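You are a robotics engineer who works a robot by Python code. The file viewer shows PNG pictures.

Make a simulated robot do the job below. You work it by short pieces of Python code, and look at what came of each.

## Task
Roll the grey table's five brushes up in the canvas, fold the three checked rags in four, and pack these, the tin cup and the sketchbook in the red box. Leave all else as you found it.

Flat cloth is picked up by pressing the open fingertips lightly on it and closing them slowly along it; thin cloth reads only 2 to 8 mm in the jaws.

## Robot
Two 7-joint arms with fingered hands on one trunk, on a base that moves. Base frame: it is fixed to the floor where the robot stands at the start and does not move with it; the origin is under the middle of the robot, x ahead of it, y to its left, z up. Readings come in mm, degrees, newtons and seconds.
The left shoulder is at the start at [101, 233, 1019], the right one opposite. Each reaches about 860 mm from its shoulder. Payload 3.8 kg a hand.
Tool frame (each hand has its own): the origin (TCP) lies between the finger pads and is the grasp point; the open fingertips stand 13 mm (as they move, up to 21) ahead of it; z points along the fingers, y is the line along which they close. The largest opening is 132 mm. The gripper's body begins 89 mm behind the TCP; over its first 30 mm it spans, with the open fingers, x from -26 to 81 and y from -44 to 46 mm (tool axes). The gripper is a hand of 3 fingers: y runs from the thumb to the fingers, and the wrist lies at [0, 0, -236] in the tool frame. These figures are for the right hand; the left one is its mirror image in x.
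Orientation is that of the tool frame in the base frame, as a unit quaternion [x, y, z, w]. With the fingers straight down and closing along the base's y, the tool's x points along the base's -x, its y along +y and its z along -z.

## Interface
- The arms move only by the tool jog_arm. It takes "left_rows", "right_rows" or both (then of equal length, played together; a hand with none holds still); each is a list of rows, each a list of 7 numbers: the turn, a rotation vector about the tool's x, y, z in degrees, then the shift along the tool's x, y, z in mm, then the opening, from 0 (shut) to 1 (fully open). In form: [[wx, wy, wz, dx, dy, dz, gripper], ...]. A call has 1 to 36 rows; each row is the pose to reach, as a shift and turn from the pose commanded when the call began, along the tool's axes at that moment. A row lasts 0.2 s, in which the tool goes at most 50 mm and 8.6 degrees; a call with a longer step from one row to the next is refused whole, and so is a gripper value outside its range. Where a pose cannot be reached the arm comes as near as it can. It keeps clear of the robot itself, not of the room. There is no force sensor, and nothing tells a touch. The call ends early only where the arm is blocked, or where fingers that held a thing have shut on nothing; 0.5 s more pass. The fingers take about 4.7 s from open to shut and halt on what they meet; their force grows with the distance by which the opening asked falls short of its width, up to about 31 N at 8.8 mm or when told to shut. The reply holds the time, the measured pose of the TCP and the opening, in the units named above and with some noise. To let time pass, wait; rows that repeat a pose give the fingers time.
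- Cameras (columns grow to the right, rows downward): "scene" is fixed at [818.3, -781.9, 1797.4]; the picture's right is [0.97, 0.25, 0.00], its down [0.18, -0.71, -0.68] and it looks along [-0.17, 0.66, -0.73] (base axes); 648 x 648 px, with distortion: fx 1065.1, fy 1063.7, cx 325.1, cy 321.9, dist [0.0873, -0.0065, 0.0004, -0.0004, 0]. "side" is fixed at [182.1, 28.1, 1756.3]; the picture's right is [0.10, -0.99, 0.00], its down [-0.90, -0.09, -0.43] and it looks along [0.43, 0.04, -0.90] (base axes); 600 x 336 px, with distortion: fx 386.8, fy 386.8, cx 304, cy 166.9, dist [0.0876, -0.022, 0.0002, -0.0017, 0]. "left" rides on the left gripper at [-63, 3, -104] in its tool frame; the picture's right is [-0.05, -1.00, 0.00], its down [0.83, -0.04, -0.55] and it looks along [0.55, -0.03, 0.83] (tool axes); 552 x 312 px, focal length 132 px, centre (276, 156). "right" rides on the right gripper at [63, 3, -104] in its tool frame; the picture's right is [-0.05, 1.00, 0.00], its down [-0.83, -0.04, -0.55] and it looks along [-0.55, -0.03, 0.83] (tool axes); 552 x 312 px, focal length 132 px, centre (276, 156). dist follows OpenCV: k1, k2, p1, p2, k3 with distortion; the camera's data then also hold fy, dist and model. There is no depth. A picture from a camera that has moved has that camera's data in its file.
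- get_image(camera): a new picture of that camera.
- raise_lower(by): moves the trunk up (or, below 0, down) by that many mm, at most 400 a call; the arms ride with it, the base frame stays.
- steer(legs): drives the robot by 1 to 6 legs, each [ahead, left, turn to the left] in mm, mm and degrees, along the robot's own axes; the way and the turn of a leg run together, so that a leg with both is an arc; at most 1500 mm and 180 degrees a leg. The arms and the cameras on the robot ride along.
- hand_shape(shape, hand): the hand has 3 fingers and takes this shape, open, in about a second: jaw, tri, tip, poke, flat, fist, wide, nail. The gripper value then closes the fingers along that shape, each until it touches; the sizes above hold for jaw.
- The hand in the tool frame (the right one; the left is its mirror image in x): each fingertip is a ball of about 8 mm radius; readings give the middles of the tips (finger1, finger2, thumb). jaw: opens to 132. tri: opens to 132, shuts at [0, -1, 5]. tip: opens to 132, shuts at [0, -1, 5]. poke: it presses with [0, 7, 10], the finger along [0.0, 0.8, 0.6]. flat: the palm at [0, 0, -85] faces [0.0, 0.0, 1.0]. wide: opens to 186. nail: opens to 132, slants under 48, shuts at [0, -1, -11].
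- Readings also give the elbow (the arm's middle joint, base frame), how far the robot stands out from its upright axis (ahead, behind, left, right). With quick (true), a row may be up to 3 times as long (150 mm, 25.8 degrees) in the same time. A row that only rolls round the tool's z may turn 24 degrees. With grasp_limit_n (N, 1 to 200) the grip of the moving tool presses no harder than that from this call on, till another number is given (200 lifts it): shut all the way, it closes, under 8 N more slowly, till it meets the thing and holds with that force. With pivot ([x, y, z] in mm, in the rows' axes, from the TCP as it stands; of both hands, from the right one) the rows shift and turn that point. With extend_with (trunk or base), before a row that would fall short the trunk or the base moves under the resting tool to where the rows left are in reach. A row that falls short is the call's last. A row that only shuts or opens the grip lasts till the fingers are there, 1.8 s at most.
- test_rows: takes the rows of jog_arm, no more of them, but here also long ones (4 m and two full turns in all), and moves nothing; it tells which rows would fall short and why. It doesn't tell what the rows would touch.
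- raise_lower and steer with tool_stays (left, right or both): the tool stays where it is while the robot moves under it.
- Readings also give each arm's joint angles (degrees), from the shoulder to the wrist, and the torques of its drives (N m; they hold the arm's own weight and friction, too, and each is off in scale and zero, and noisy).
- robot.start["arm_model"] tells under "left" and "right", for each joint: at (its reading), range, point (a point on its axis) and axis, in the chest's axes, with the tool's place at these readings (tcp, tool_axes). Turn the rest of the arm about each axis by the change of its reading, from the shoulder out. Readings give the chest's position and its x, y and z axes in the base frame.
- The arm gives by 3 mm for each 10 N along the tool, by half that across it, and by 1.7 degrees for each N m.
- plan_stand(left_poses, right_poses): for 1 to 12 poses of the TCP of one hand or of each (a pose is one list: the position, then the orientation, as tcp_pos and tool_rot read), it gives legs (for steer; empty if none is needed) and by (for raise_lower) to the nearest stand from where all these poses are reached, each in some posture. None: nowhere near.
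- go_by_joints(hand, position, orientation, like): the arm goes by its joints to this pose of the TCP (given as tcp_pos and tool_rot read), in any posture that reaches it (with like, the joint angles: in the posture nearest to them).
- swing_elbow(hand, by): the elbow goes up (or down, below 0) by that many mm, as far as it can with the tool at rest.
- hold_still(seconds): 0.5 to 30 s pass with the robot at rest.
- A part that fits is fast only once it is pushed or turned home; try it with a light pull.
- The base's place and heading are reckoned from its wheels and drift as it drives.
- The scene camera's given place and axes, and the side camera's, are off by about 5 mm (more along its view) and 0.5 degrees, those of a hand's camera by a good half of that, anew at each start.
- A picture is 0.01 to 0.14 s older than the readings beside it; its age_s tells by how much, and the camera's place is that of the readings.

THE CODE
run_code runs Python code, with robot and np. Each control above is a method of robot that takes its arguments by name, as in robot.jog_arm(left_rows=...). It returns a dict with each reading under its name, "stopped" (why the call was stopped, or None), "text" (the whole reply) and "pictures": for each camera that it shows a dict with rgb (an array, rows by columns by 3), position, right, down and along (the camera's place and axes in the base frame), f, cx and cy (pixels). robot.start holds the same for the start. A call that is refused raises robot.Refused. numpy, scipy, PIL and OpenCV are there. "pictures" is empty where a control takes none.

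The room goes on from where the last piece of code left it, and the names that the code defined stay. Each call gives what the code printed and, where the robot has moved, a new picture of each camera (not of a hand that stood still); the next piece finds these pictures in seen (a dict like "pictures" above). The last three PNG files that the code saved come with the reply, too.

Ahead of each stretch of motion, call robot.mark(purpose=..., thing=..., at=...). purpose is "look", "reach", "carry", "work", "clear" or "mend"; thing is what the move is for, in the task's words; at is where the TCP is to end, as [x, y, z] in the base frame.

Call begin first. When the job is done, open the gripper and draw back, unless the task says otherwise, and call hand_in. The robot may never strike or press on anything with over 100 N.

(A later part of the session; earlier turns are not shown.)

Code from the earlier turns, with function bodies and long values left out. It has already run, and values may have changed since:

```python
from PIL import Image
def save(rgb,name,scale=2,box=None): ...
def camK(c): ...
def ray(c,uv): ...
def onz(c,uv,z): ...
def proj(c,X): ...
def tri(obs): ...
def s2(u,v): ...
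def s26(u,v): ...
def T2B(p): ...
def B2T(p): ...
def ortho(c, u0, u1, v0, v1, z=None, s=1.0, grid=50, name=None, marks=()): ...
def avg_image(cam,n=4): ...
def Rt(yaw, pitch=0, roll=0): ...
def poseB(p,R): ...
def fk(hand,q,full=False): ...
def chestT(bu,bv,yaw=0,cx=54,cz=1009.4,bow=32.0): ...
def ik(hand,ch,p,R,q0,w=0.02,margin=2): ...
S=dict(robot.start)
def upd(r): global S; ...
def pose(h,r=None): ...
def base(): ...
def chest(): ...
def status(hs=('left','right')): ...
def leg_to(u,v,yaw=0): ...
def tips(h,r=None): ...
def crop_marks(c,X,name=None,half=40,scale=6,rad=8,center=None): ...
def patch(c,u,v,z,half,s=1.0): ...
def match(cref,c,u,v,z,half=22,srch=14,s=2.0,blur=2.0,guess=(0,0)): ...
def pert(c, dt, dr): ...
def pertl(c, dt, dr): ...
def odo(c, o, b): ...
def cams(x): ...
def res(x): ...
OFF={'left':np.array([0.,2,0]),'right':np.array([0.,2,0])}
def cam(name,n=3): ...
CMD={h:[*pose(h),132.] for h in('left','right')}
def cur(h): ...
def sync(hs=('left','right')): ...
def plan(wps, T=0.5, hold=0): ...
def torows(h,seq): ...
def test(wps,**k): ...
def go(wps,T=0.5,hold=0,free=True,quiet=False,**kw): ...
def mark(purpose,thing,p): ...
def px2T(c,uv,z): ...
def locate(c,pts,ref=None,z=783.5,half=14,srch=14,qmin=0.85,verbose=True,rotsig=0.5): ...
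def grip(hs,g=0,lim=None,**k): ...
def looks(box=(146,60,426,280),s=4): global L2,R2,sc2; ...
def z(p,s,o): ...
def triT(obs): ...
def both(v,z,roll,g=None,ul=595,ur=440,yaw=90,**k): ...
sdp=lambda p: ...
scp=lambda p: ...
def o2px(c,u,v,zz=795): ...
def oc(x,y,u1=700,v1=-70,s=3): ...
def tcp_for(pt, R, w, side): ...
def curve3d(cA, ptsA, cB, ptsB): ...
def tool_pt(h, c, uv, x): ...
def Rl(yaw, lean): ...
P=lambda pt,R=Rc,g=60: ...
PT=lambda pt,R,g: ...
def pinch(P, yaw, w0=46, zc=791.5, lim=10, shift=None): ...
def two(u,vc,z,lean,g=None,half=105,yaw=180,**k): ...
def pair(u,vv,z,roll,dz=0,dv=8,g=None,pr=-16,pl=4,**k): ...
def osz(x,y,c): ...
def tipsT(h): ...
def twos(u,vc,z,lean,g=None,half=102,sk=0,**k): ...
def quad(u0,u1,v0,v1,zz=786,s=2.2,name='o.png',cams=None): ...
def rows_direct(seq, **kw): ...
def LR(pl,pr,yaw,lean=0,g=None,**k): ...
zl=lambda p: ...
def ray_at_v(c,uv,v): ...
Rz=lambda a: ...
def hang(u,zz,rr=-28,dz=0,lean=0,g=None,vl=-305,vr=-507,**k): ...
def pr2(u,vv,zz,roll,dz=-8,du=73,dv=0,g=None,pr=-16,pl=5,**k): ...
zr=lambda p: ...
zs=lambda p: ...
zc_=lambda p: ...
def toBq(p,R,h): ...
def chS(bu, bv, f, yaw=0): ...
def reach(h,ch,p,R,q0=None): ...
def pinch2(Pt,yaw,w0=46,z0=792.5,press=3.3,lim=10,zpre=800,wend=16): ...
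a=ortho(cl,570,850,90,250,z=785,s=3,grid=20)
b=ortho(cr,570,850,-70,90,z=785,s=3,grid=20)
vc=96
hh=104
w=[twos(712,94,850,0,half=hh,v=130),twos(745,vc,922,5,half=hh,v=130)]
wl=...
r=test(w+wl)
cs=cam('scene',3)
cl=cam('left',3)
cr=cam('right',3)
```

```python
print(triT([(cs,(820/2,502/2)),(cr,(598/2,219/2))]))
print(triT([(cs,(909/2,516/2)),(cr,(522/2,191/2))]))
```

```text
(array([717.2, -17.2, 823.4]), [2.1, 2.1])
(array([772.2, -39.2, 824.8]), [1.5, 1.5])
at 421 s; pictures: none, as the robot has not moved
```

```python
wl=[twos(762,vc,897,12,half=hh,v=60),twos(712,vc,881,14,half=hh,v=85),twos(678,vc,865,15,half=hh,v=85),twos(632,vc,825,18,half=hh,v=90),twos(608,vc,803,19,half=hh,v=70)]
t=test(wl); print(t['text'][:400])
if 'every row' in t['text']:
    mark('work','blue rag (first fold)',[608,96,803])
    go(wl,T=0.4)
    cs=cam('scene',3); cc=cam('side',3); cl=cam('left',3); cr=cam('right',3)
    quad(540,820,-80,260,s=1.8)
```

```text
16 rows: every row is in reach
left fingertips at the last pose, as now bent (base frame): [[483.0, 426.0, 803.0], [493.0, 404.0, 802.0], [499.0, 420.0, 809.0]]
right fingertips at the last pose, as now bent (base frame): [[566.0, 210.0, 798.0], [557.0, 232.0, 798.0], [574.0, 226.0, 803.0]]
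every row is in reach
left fingertips at the last pose, as now bent (base frame): [[483.0, 426.0, 803.0], [493.0, 404.0, 802.0], [499.0, 420.0, 809.0]]
right fingertips at the last pose, as now bent (base frame): [[566.0, 210.0, 798.0], [557.0, 232.0, 798.0], [574.0, 226.0, 803.0]]
t=424.9 rows=16 left at [607.7 200.2 803. ] err [-0.3  0.2  0. ] [-0.1  0.2  0.1] w 5.1 tips [[-12.0, 6.8, 2.9], [11.2, 7.6, 3.8], [-0.6, -5.6, 2.0]] q [75.7, 63.5, -87.0, 113.0, -124.1, 62.2, 77.8]
t=424.9 rows=16 right at [607.6  -7.7 803. ] err [-0.4  0.3  0. ] [0.1 0.1 0.1] w 4.2 tips [[11.7, 8.1, 4.2], [-11.8, 5.8, 4.7], [0.0, -7.6, 2.0]] q [85.5, 28.0, -89.0, 95.7, 57.5, -72.7, -87.3]
at 425 s; pictures: scene, right, left, side, o.png
```

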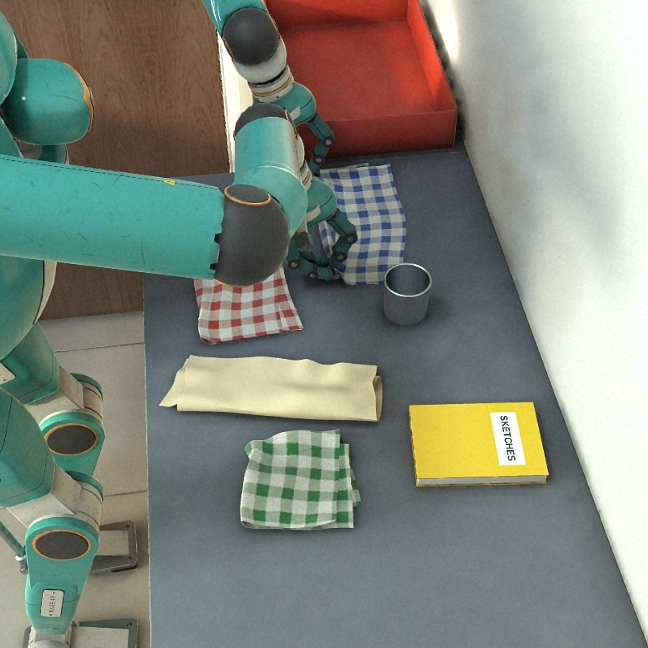

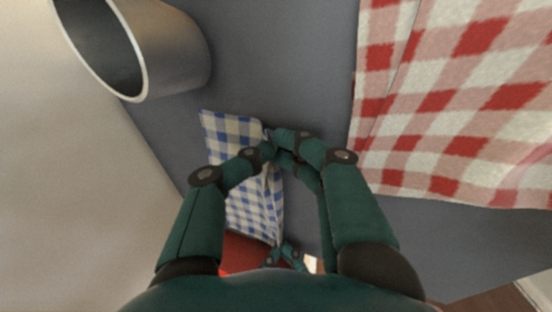

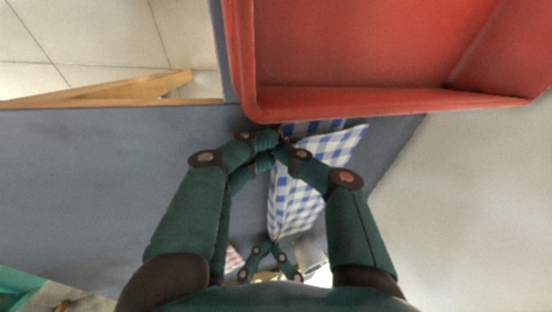

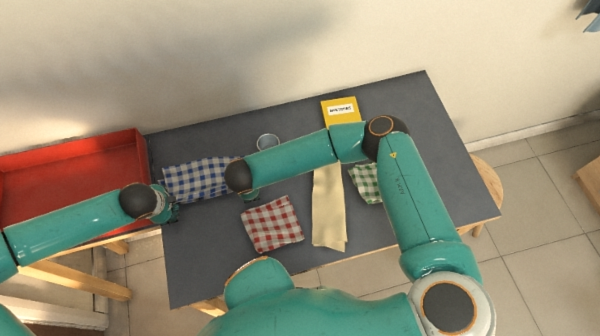

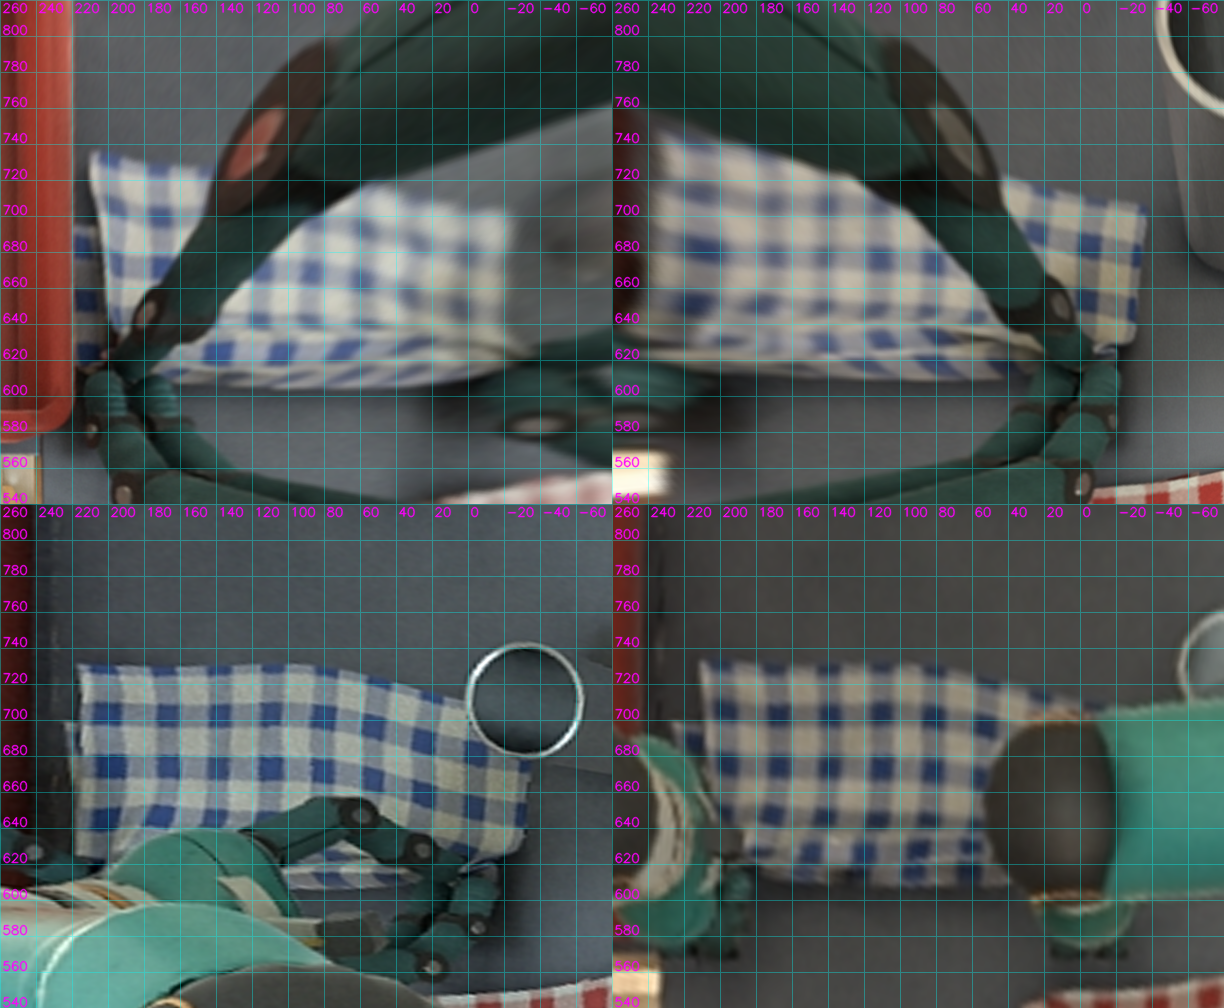

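```python
cs=cam('scene',6); cl=cam('left',6); cr=cam('right',6)
save(cr['rgb'],'a.png',8,(180,90,320,200))
save(cl['rgb'],'b.png',8,(240,100,380,200))
save(cs['rgb'],'c.png',8,(290,150,430,300))
```

```text
at 425 s; pictures: a.png, b.png, c.png
```

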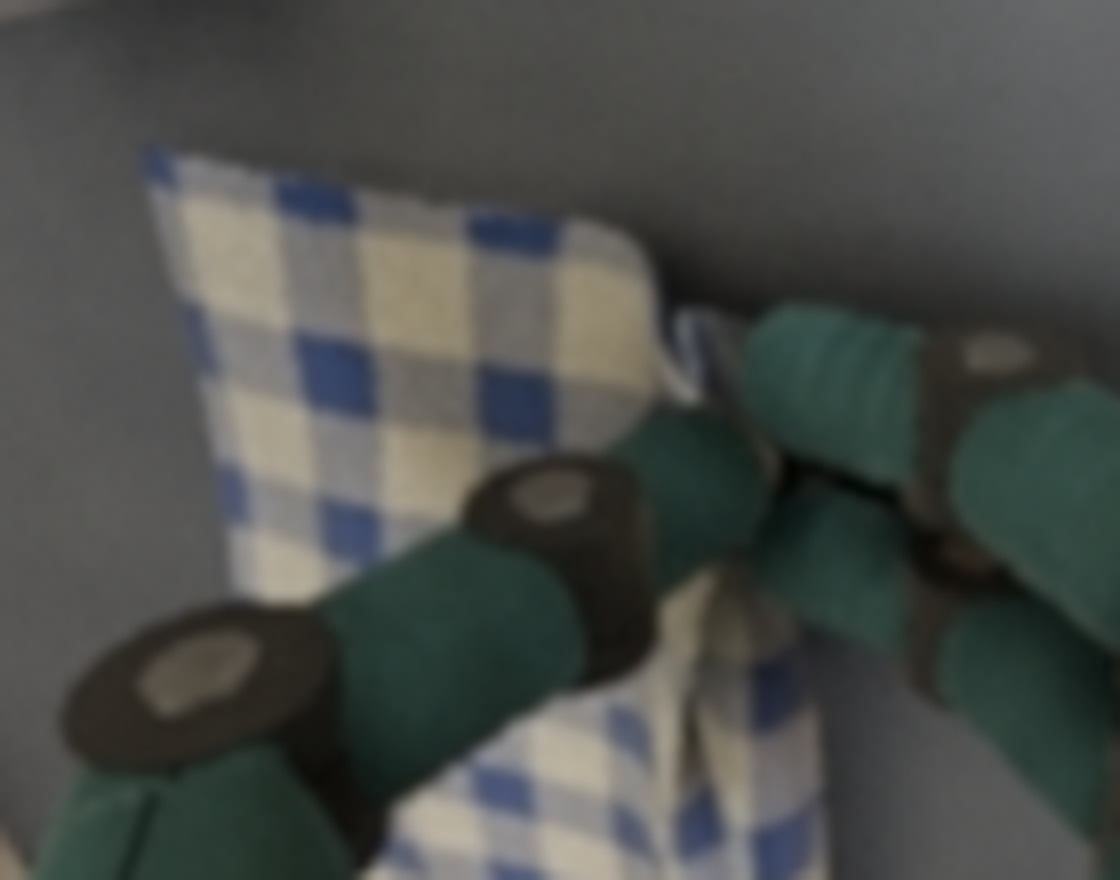

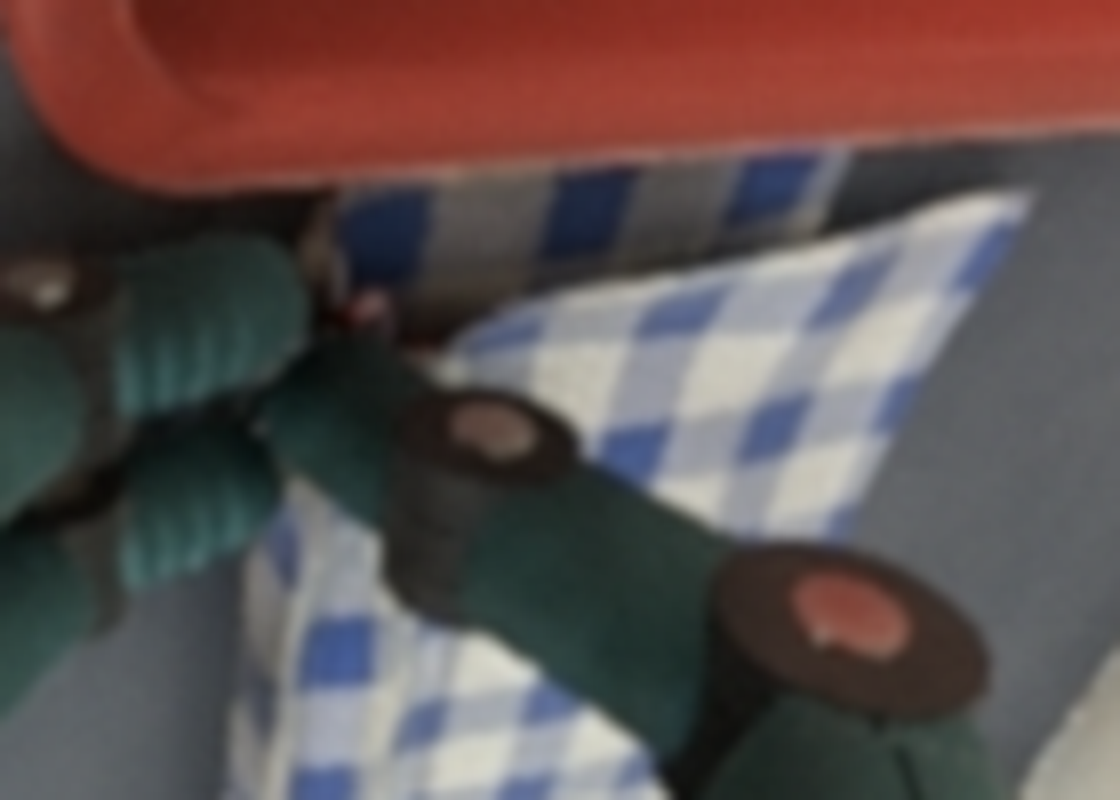

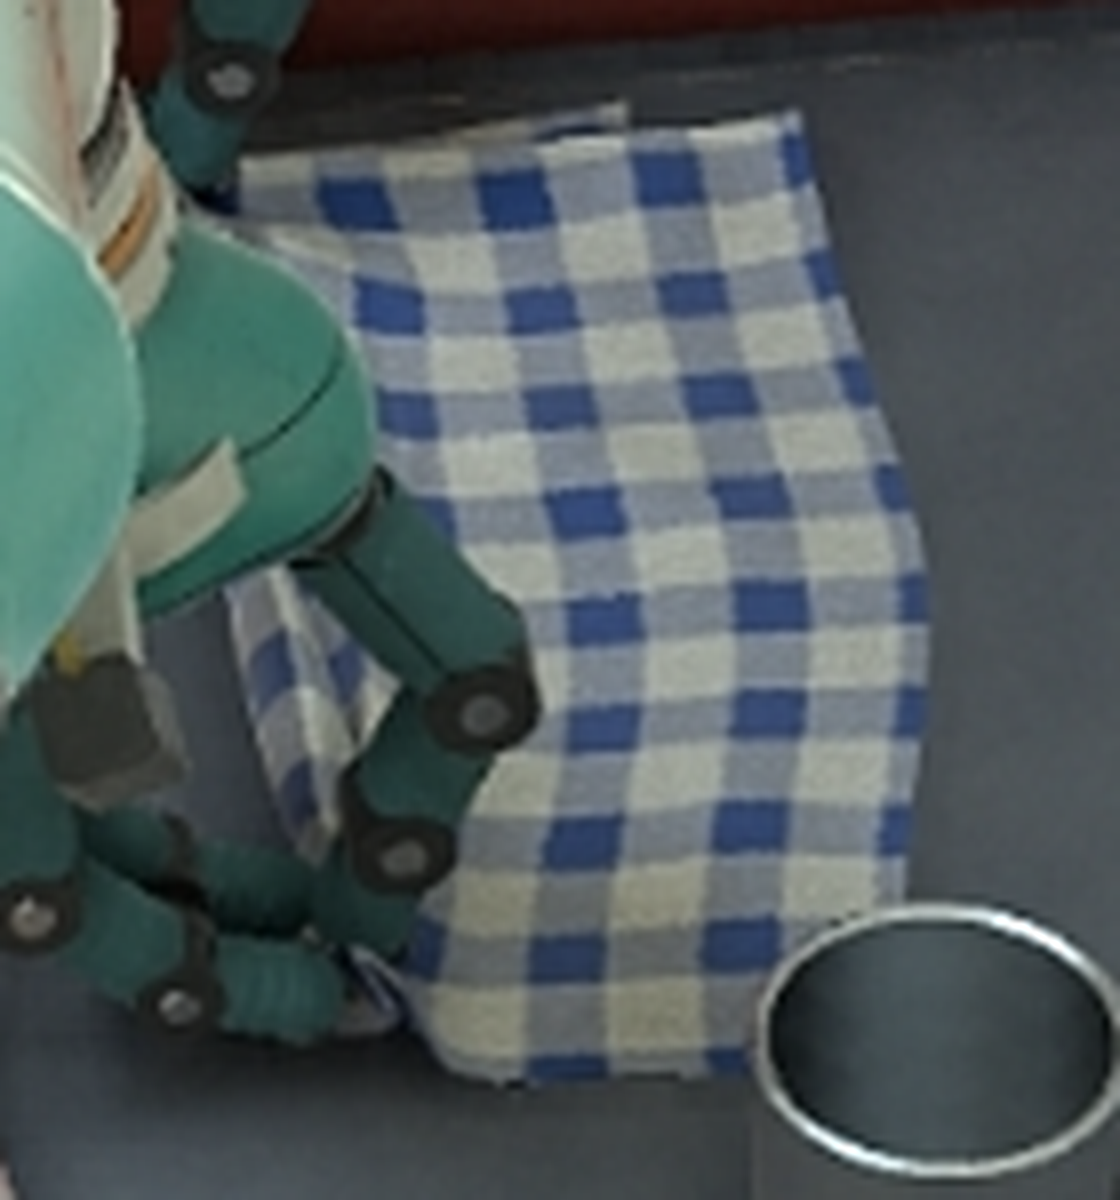

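```python
for h in ('left','right'): CMD[h][2]=S[h+'_grip_width']
mark('clear','blue rag (first fold)',[590,96,830])
w=[twos(606,vc,802,16,24,half=hh,t=0.7),twos(586,vc,806,9,32,half=hh,v=50),twos(590,vc,845,4,38,half=hh,v=90)]
t=test(w); print(t['text'][:100])
go(w,T=0.25)
cs=cam('scene',4); cc=cam('side',4); cl=cam('left',4); cr=cam('right',4)
quad(540,820,-80,260,s=1.8)
```

```text
10 rows: every row is in reach
left fingertips at the last pose, as now bent (base frame): [[466.0, 419.0, 847.0], [475.0, 397.0, 846.0], [482.0, 413.0, 849.0]]
right fingertips at the last pose, as now bent (base frame): [[549.0, 203.0, 840.0], [541.0, 225.0, 840.0], [557.0, 219.0, 843.0]]
every row is in reach
left fingertips at the last pose, as now bent (base frame): [[466.0, 419.0, 84
t=427.2 rows=9 left at [589.9 200.6 844.6] err [-0.1  0.6 -0.4] [-0.   0.1  0.1] w 36.9 tips [[-12.4, 26.4, 5.3], [11.8, 27.1, 4.2], [0.3, -27.6, 4.1]] q [81.7, 63.7, -83.9, 107.4, -99.1, 70.5, 63.8]
t=427.2 rows=9 right at [590.1  -7.2 844.8] err [ 0.1  0.8 -0.2] [ 0.2 -0.2  0.2] w 38.8 tips [[11.8, 26.4, 5.8], [-12.8, 27.2, 5.1], [0.2, -28.2, 5.3]] q [88.9, 29.2, -83.0, 90.4, 78.8, -77.3, -99.8]
at 427 s; pictures: scene, right, left, side, o.png
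```

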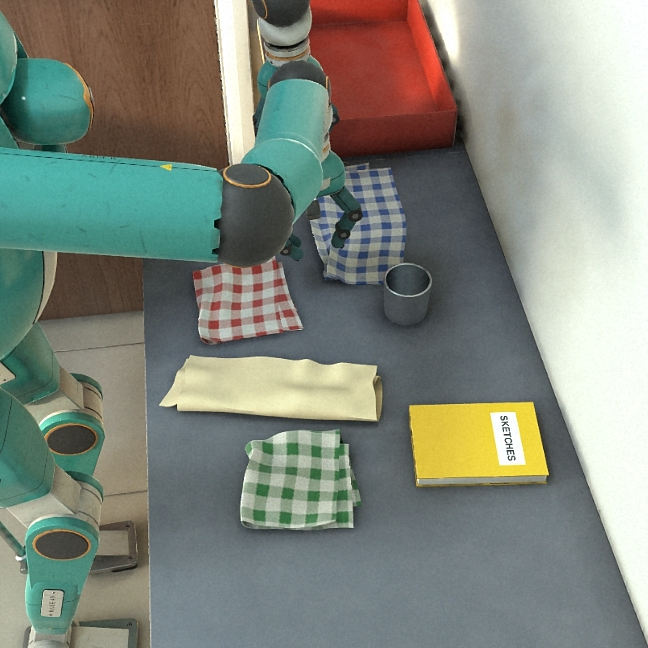

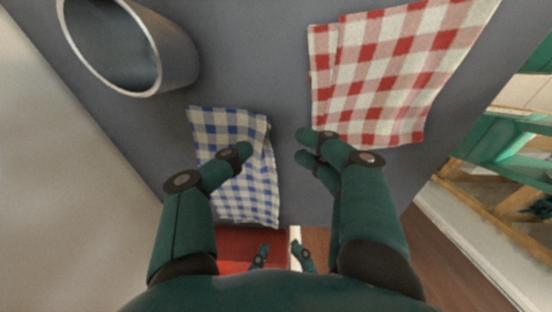

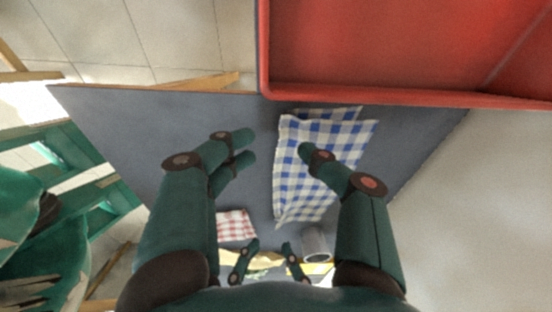

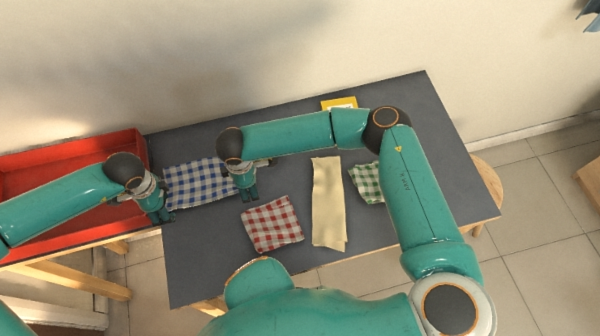

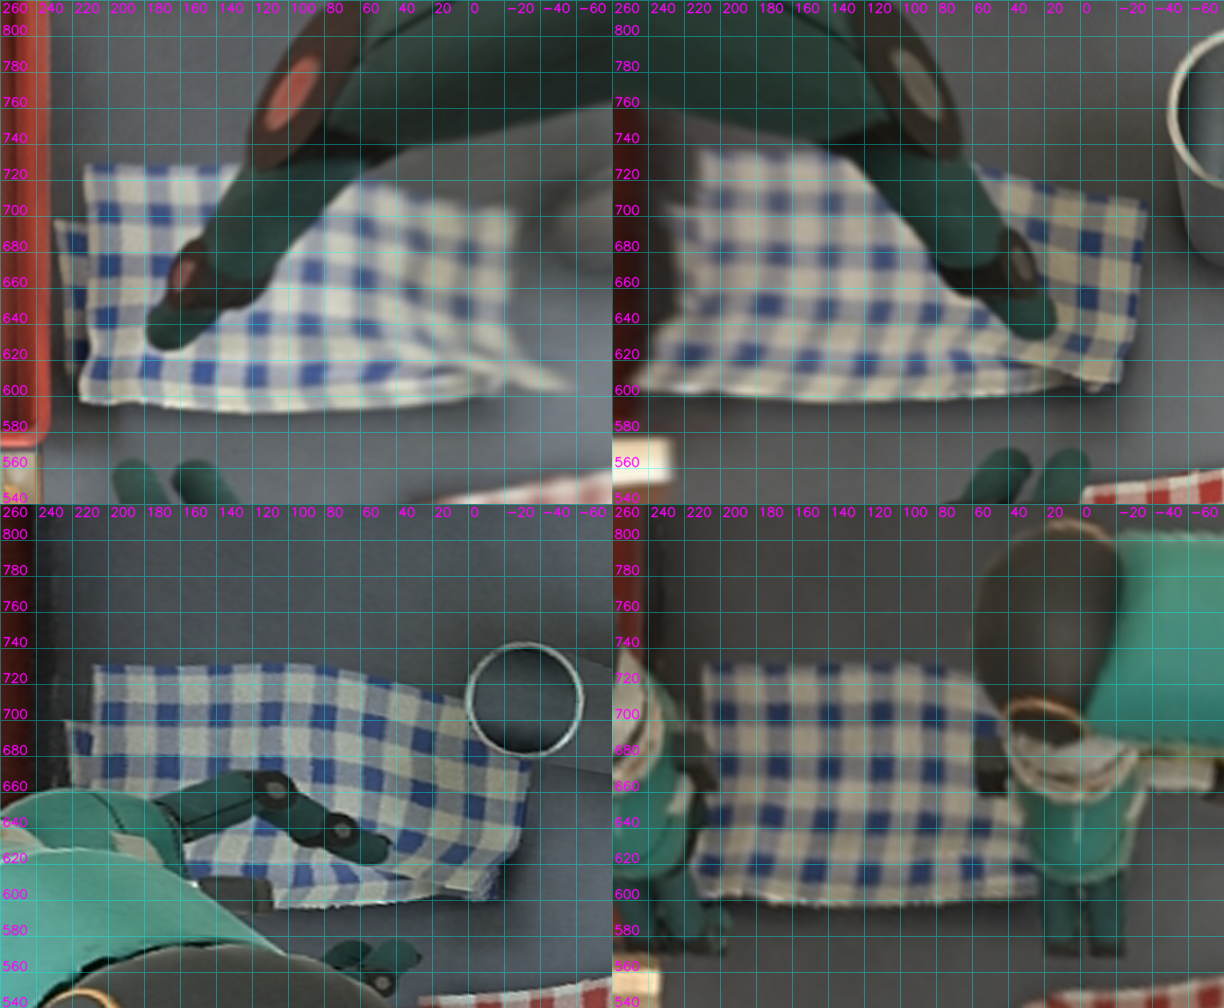

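```python
w=[{'right':([606,45,848],Rt(136),44),'left':([660,185,868],Rt(140,4),40),'v':130},
   {'right':([621,99,812],Rt(92),46),'left':([728,128,850],Rt(93,8),40),'v':130}]
t=test(w); print(t['text'][:500])
if 'every row' in t['text']:
    mark('reach','blue rag (second fold)',[621,99,793])
    go(w,T=0.4)
    cs=cam('scene',4); cc=cam('side',4); cl=cam('left',4); cr=cam('right',4)
    quad(540,820,-80,260,s=1.8)
```

```text
14 rows: every row is in reach
left fingertips at the last pose, as now bent (base frame): [[630.0, 425.0, 849.0], [609.0, 414.0, 853.0], [643.0, 370.0, 852.0]]
right fingertips at the last pose, as now bent (base frame): [[517.0, 347.0, 807.0], [539.0, 356.0, 807.0], [551.0, 301.0, 808.0]]
every row is in reach
left fingertips at the last pose, as now bent (base frame): [[630.0, 425.0, 849.0], [609.0, 414.0, 853.0], [643.0, 370.0, 852.0]]
right fingertips at the last pose, as now bent (base frame): [[517.0, 347.0, 807.0], [539.0, 356.0, 807.0], [551.0, 301.0, 808.0]]
t=430.3 rows=13 left at [728.1 127.7 850.4] err [ 0.1 -0.3  0.4] [-0.1  0.  -0.1] w 38.4 tips [[-12.3, 27.4, 6.0], [11.9, 28.1, 4.6], [-0.4, -28.6, 4.3]] q [89.5, 27.3, -80.0, 39.0, -83.7, 86.1, -57.7]
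t=430.3 rows=13 right at [621.7  98.8 811.7] err [ 0.7 -0.2 -0.3] [-0.2  0.   0. ] w 45.4 tips [[12.3, 29.7, 4.5], [-11.8, 30.7, 5.4], [0.3, -32.7, 4.3]] q [88.8, 3.8, -77.5, 51.5, 79.6, -79.9, -27.0]
at 430 s; pictures: scene, right, left, side, o.png
```

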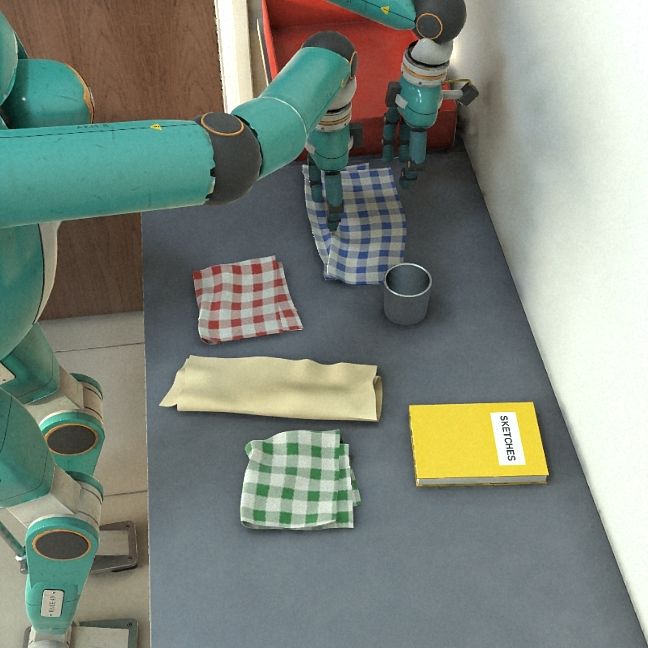

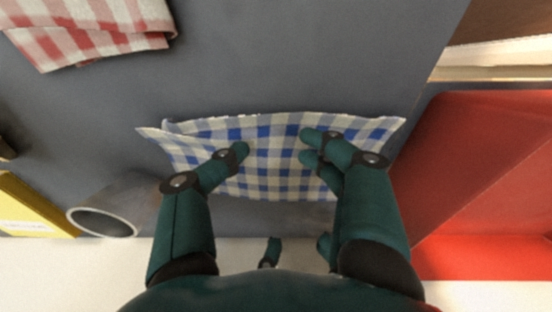

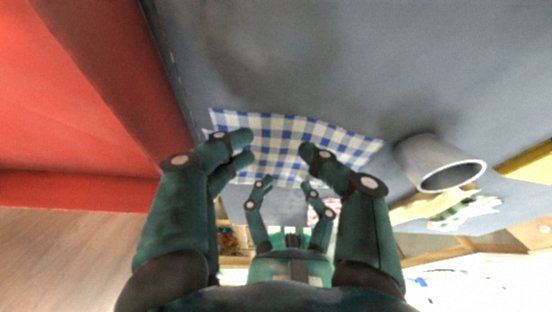

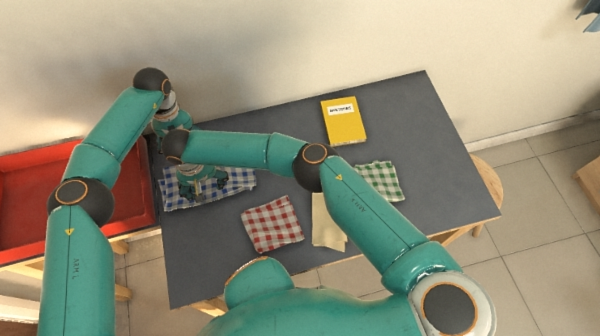

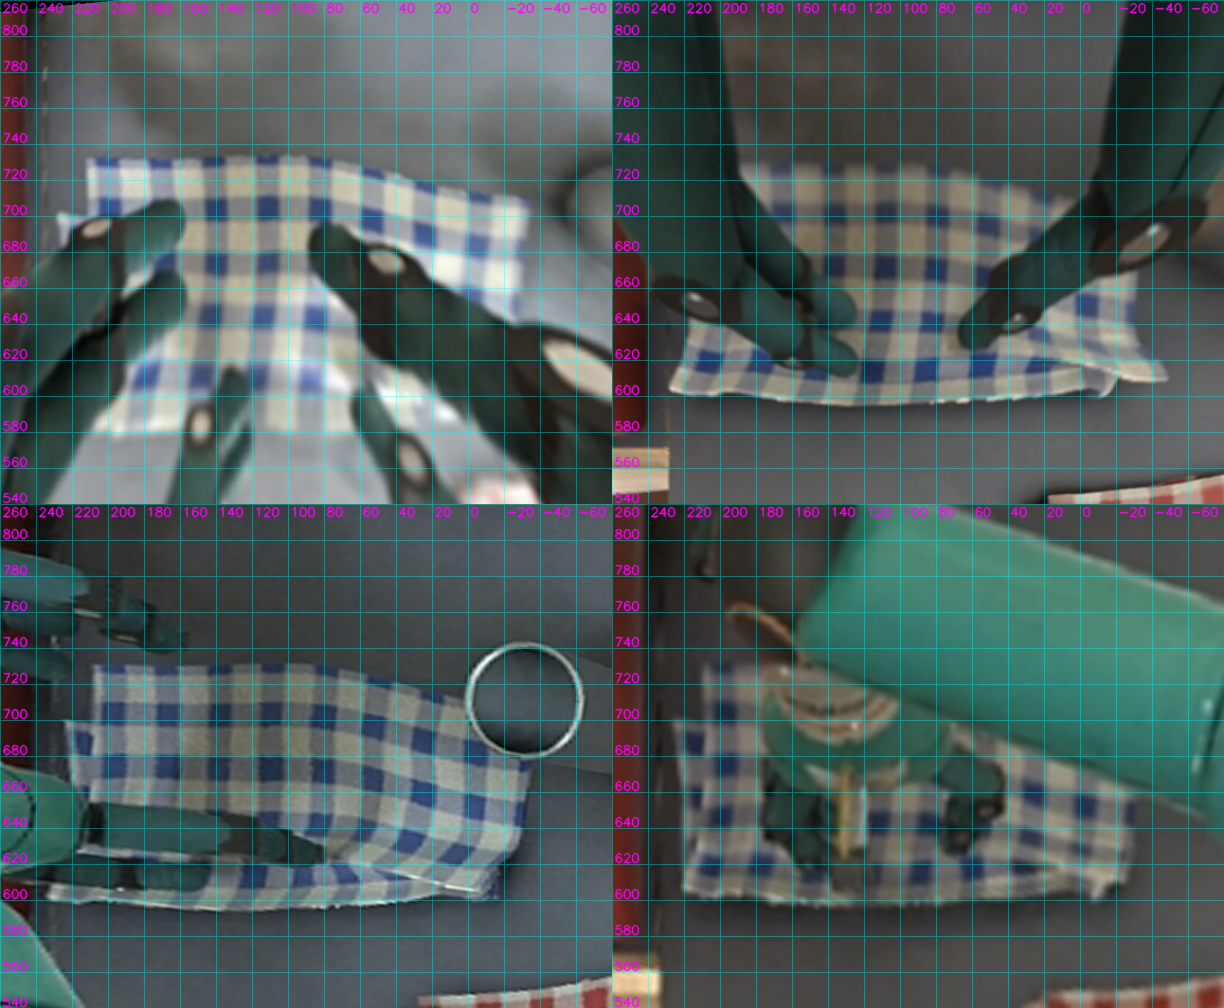

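```python
mark('work','blue rag (second fold)',[621,99,793])
go([{'right':([621,99,803],Rl(92,-1.5),46),'t':0.2}],T=0.1,quiet=True)
pinch({'right':(621,99)},92,w0=46,zc=793)
status()
cs=cam('scene',3); cc=cam('side',3); cl=cam('left',3); cr=cam('right',3)
quad(540,820,-80,260,s=1.8)
```

```text
t=431.9 rows=3 right at [621.6  98.9 794.9] err [ 0.6 -0.1  1.9] [0.  0.1 0. ] w 45.8 tips [[12.3, 29.7, 4.5], [-11.8, 30.7, 5.4], [0.3, -32.7, 4.3]] q [86.7, 3.8, -77.4, 50.9, 78.8, -77.4, -28.1]
t=433.8 rows=7 right at [620.8  99.5 794.1] err [-0.2  0.5  1.1] [-0.  -0.3  0. ] w 14.1 tips [[12.5, 11.3, 4.1], [-12.3, 10.7, 2.8], [0.2, -11.0, 1.9]] q [85.8, 5.5, -77.0, 53.8, 78.4, -75.9, -27.1]
t=434.5 rows=1 right at [621.   99.4 794.2] err [-0.   0.4  1.2] [-0.  -0.3  0. ] w 11.8 tips [[12.1, 9.1, 2.8], [-12.5, 11.7, 3.3], [-0.4, -9.9, 1.0]] q [85.8, 5.5, -77.0, 53.8, 78.4, -75.9, -27.1]
t 434.5 base [140.6 -11.2  -0.7] chest [ 133.5   -8.6 1176.3] bow 9.6 [-472.0, 9.0]
left [733.7 130.5 855.5] y [-0.05, 1.0, 0.01] z [-0.14, -0.0, -0.99] w 38.4 q [89.5, 27.4, -80.0, 39.2, -83.7, 86.0, -57.5] tips [[-12.3, 27.4, 6.0], [11.9, 28.1, 4.6], [-0.4, -28.6, 4.3]]
right [622.  101.4 794.2] y [-0.04, 1.0, 0.06] z [0.0, 0.06, -1.0] w 11.8 q [85.8, 5.5, -77.0, 53.8, 78.4, -75.9, -27.1] tips [[12.1, 9.1, 2.8], [-12.5, 11.7, 3.3], [-0.4, -9.9, 1.0]]
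at 435 s; pictures: scene, right, side, o.png
```

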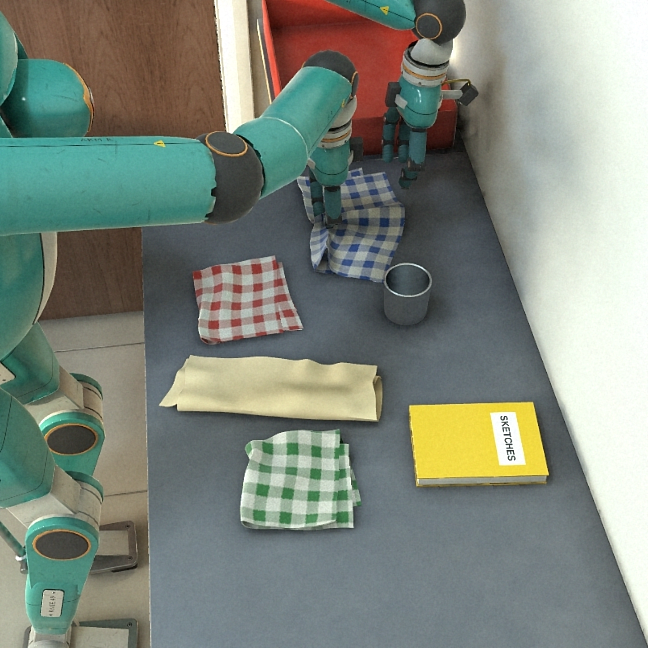

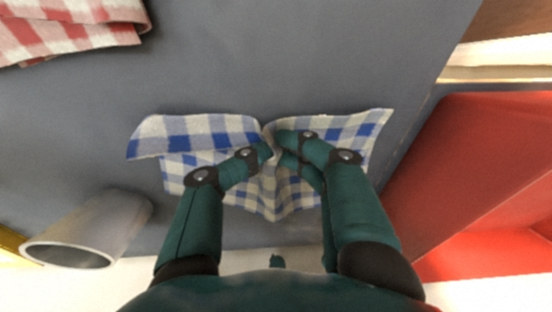

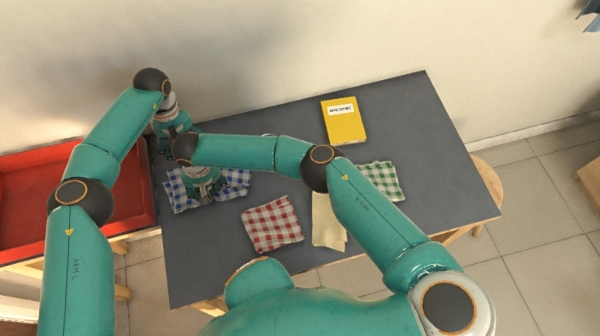

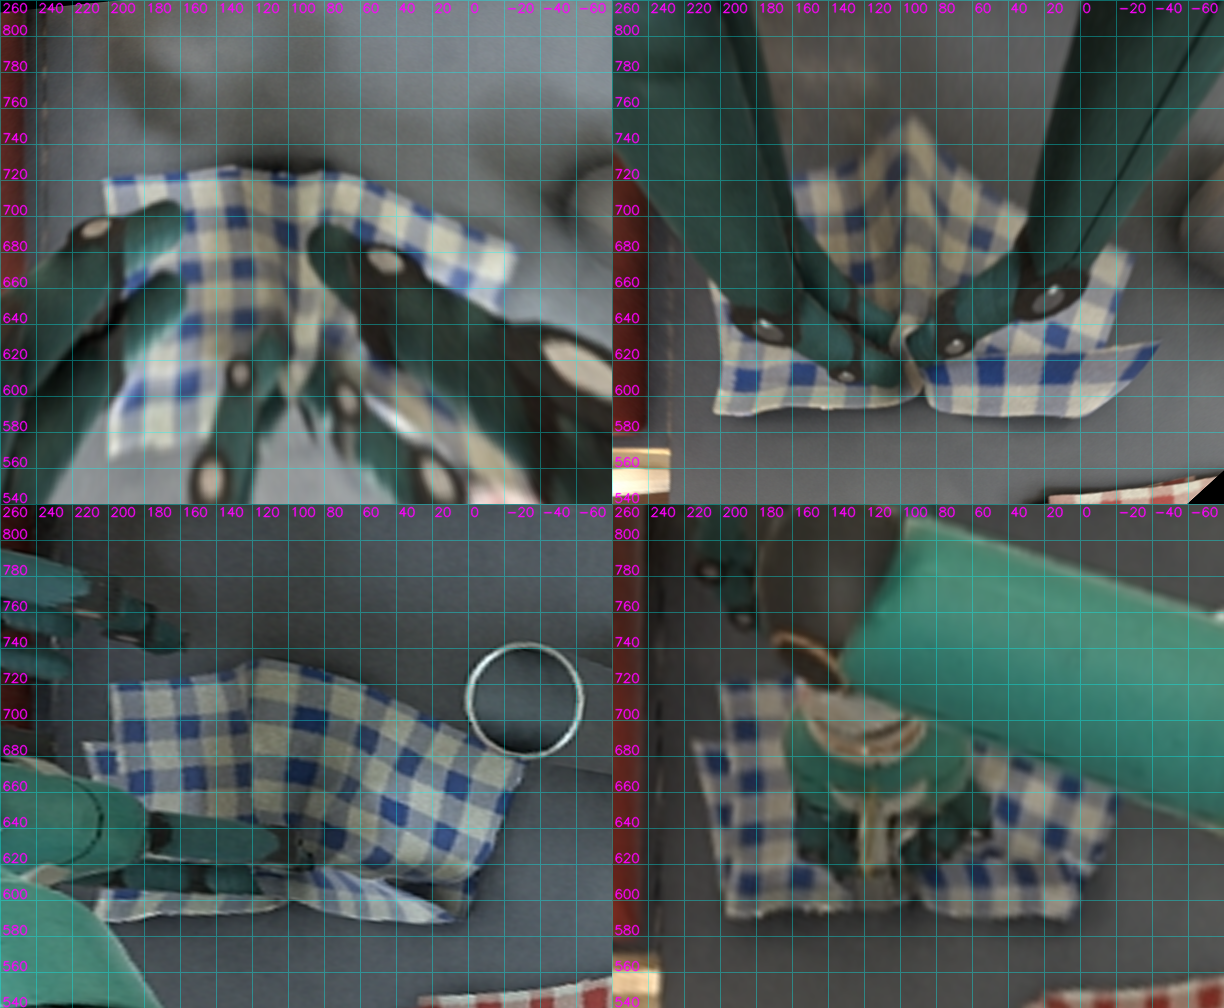

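```python
cs=cam('scene',6); cr=cam('right',6); cl=cam('left',6)
save(cr['rgb'],'a.png',4.5,(115,90,400,240))
save(cs['rgb'],'b.png',9,(290,160,420,290))
save(cl['rgb'],'c.png',5,(190,90,400,230))
```

```text
at 435 s; pictures: a.png, b.png, c.png
```

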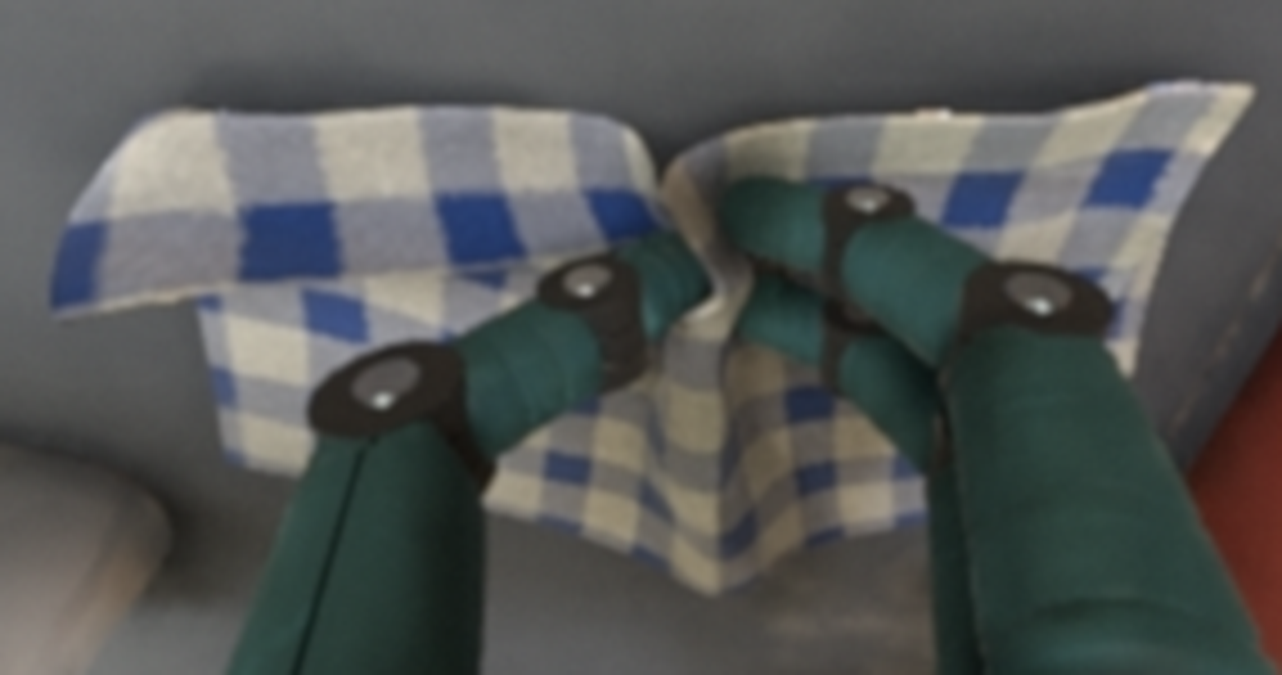

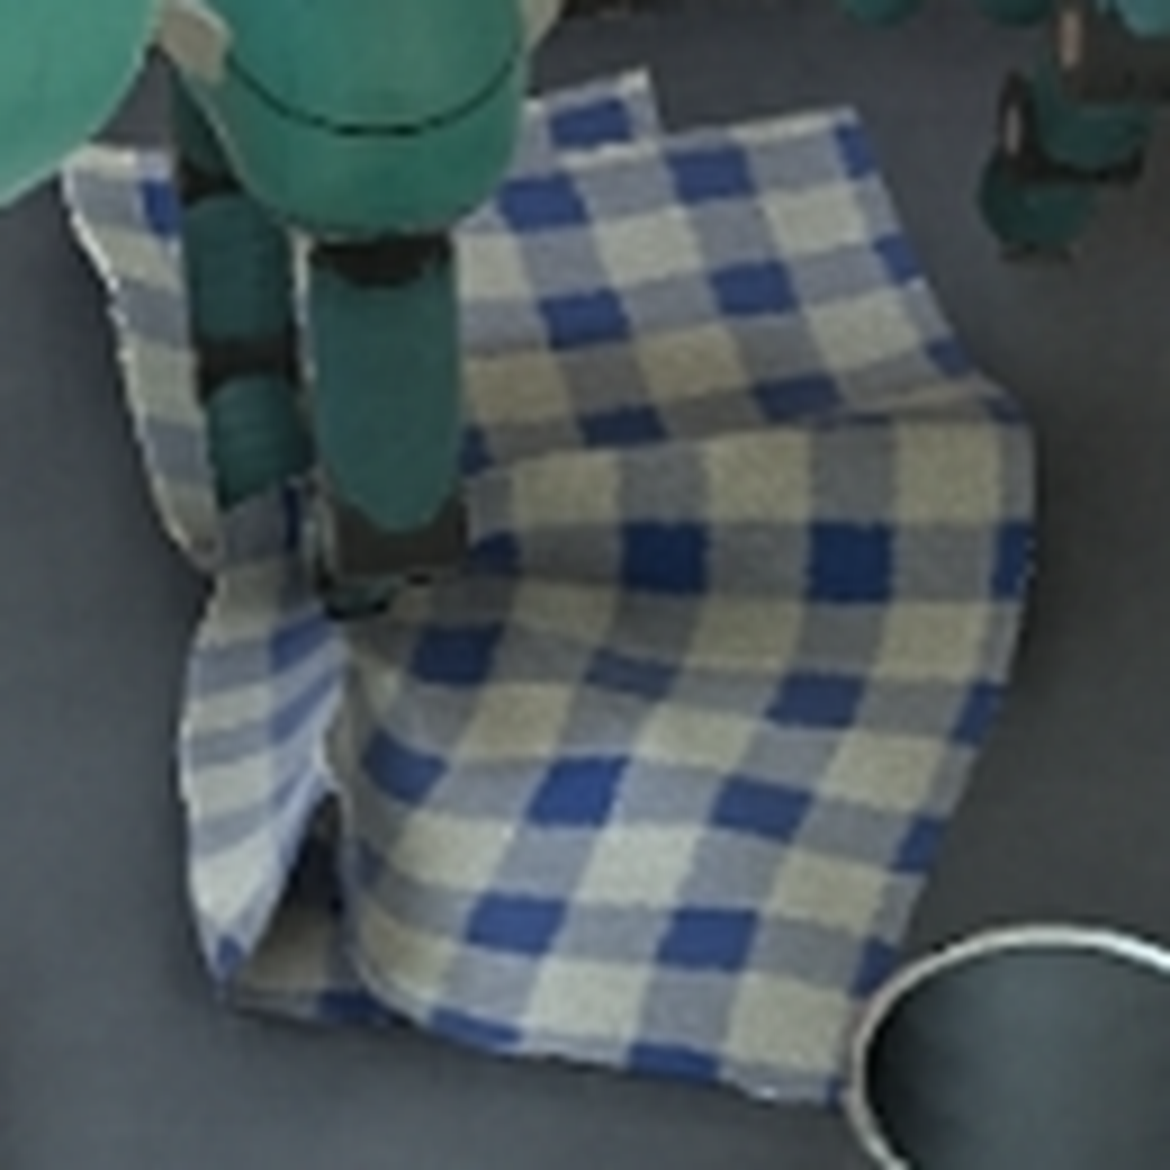

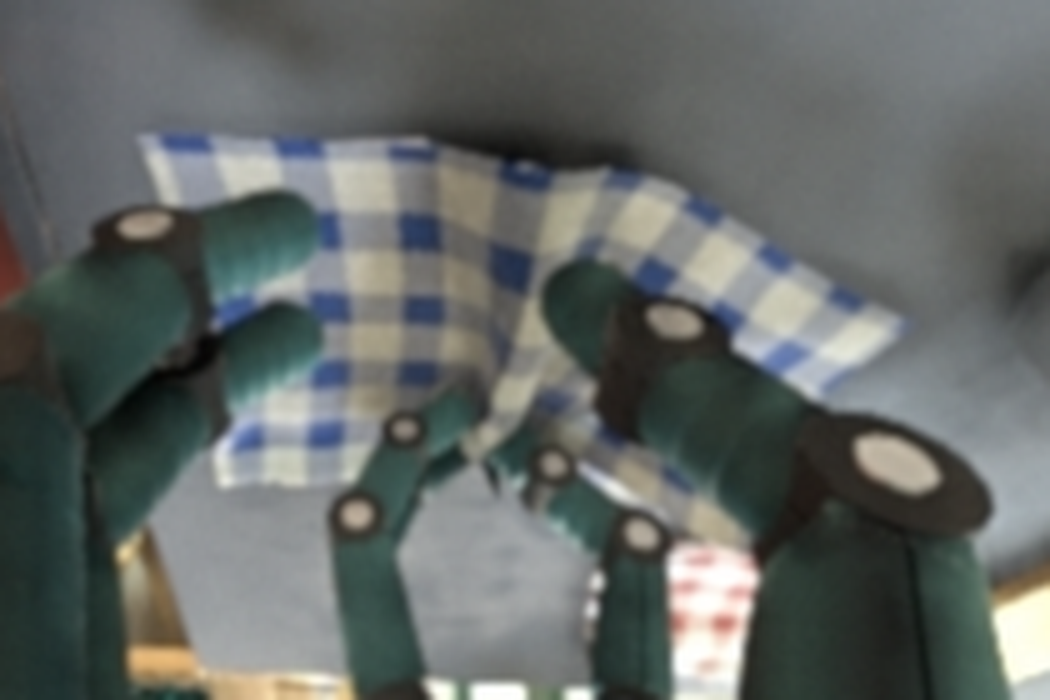

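```python
w=[{'right':([621,99,801],Rt(92,-18,-2),None),'left':([705,112,838],Rt(93,6),42),'v':80},
   {'left':([680,104,815],Rt(93,2,-1.5),42),'v':70}]
t=test(w); print(t['text'][:300])
if 'every row' in t['text']:
    mark('reach','blue rag (second fold)',[680,104,793])
    go(w,T=0.3)
    cs=cam('scene',4); cc=cam('side',4); cl=cam('left',4); cr=cam('right',4)
    quad(540,820,-80,260,s=1.8)
    save(cl['rgb'],'c.png',5,(170,80,400,230))
```

```text
7 rows: every row is in reach
left fingertips at the last pose, as now bent (base frame): [[595.0, 385.0, 815.0], [573.0, 375.0, 817.0], [608.0, 329.0, 816.0]]
right fingertips at the last pose, as now bent (base frame): [[526.0, 331.0, 793.0], [547.0, 341.0, 801.0], [543.0, 319.0, 799.0]]
every row is in reach
left fingertips at the last pose, as now bent (base frame): [[595.0, 385.0, 815.0], [573.0, 375.0, 817.0], [608.0, 329.0, 816.0]]
right fingertips at the last pose, as now bent (base frame): [[526.0, 331.0, 793.0], [547.0, 341.0, 801.0], [543.0, 319.0, 799.0]]
t=436.4 rows=6 left at [680.1 104.2 815.4] err [0.1 0.2 0.4] [-0.1 -0.1 -0.1] w 40.5 tips [[-11.8, 28.8, 5.8], [11.9, 28.1, 4.6], [0.1, -29.7, 3.8]] q [85.9, 36.1, -83.2, 68.5, -91.3, 76.5, -36.4]
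t=436.4 rows=6 right at [621.3  99.2 801.7] err [0.3 0.2 0.7] [-0.2  0.   0.1] w 4.4 tips [[12.3, 9.0, 3.9], [-12.6, 7.8, 3.7], [0.2, -6.5, 2.1]] q [88.3, 10.3, -86.1, 74.0, 61.6, -71.6, -4.1]
at 436 s; pictures: scene, right, left, side, o.png, c.png
```

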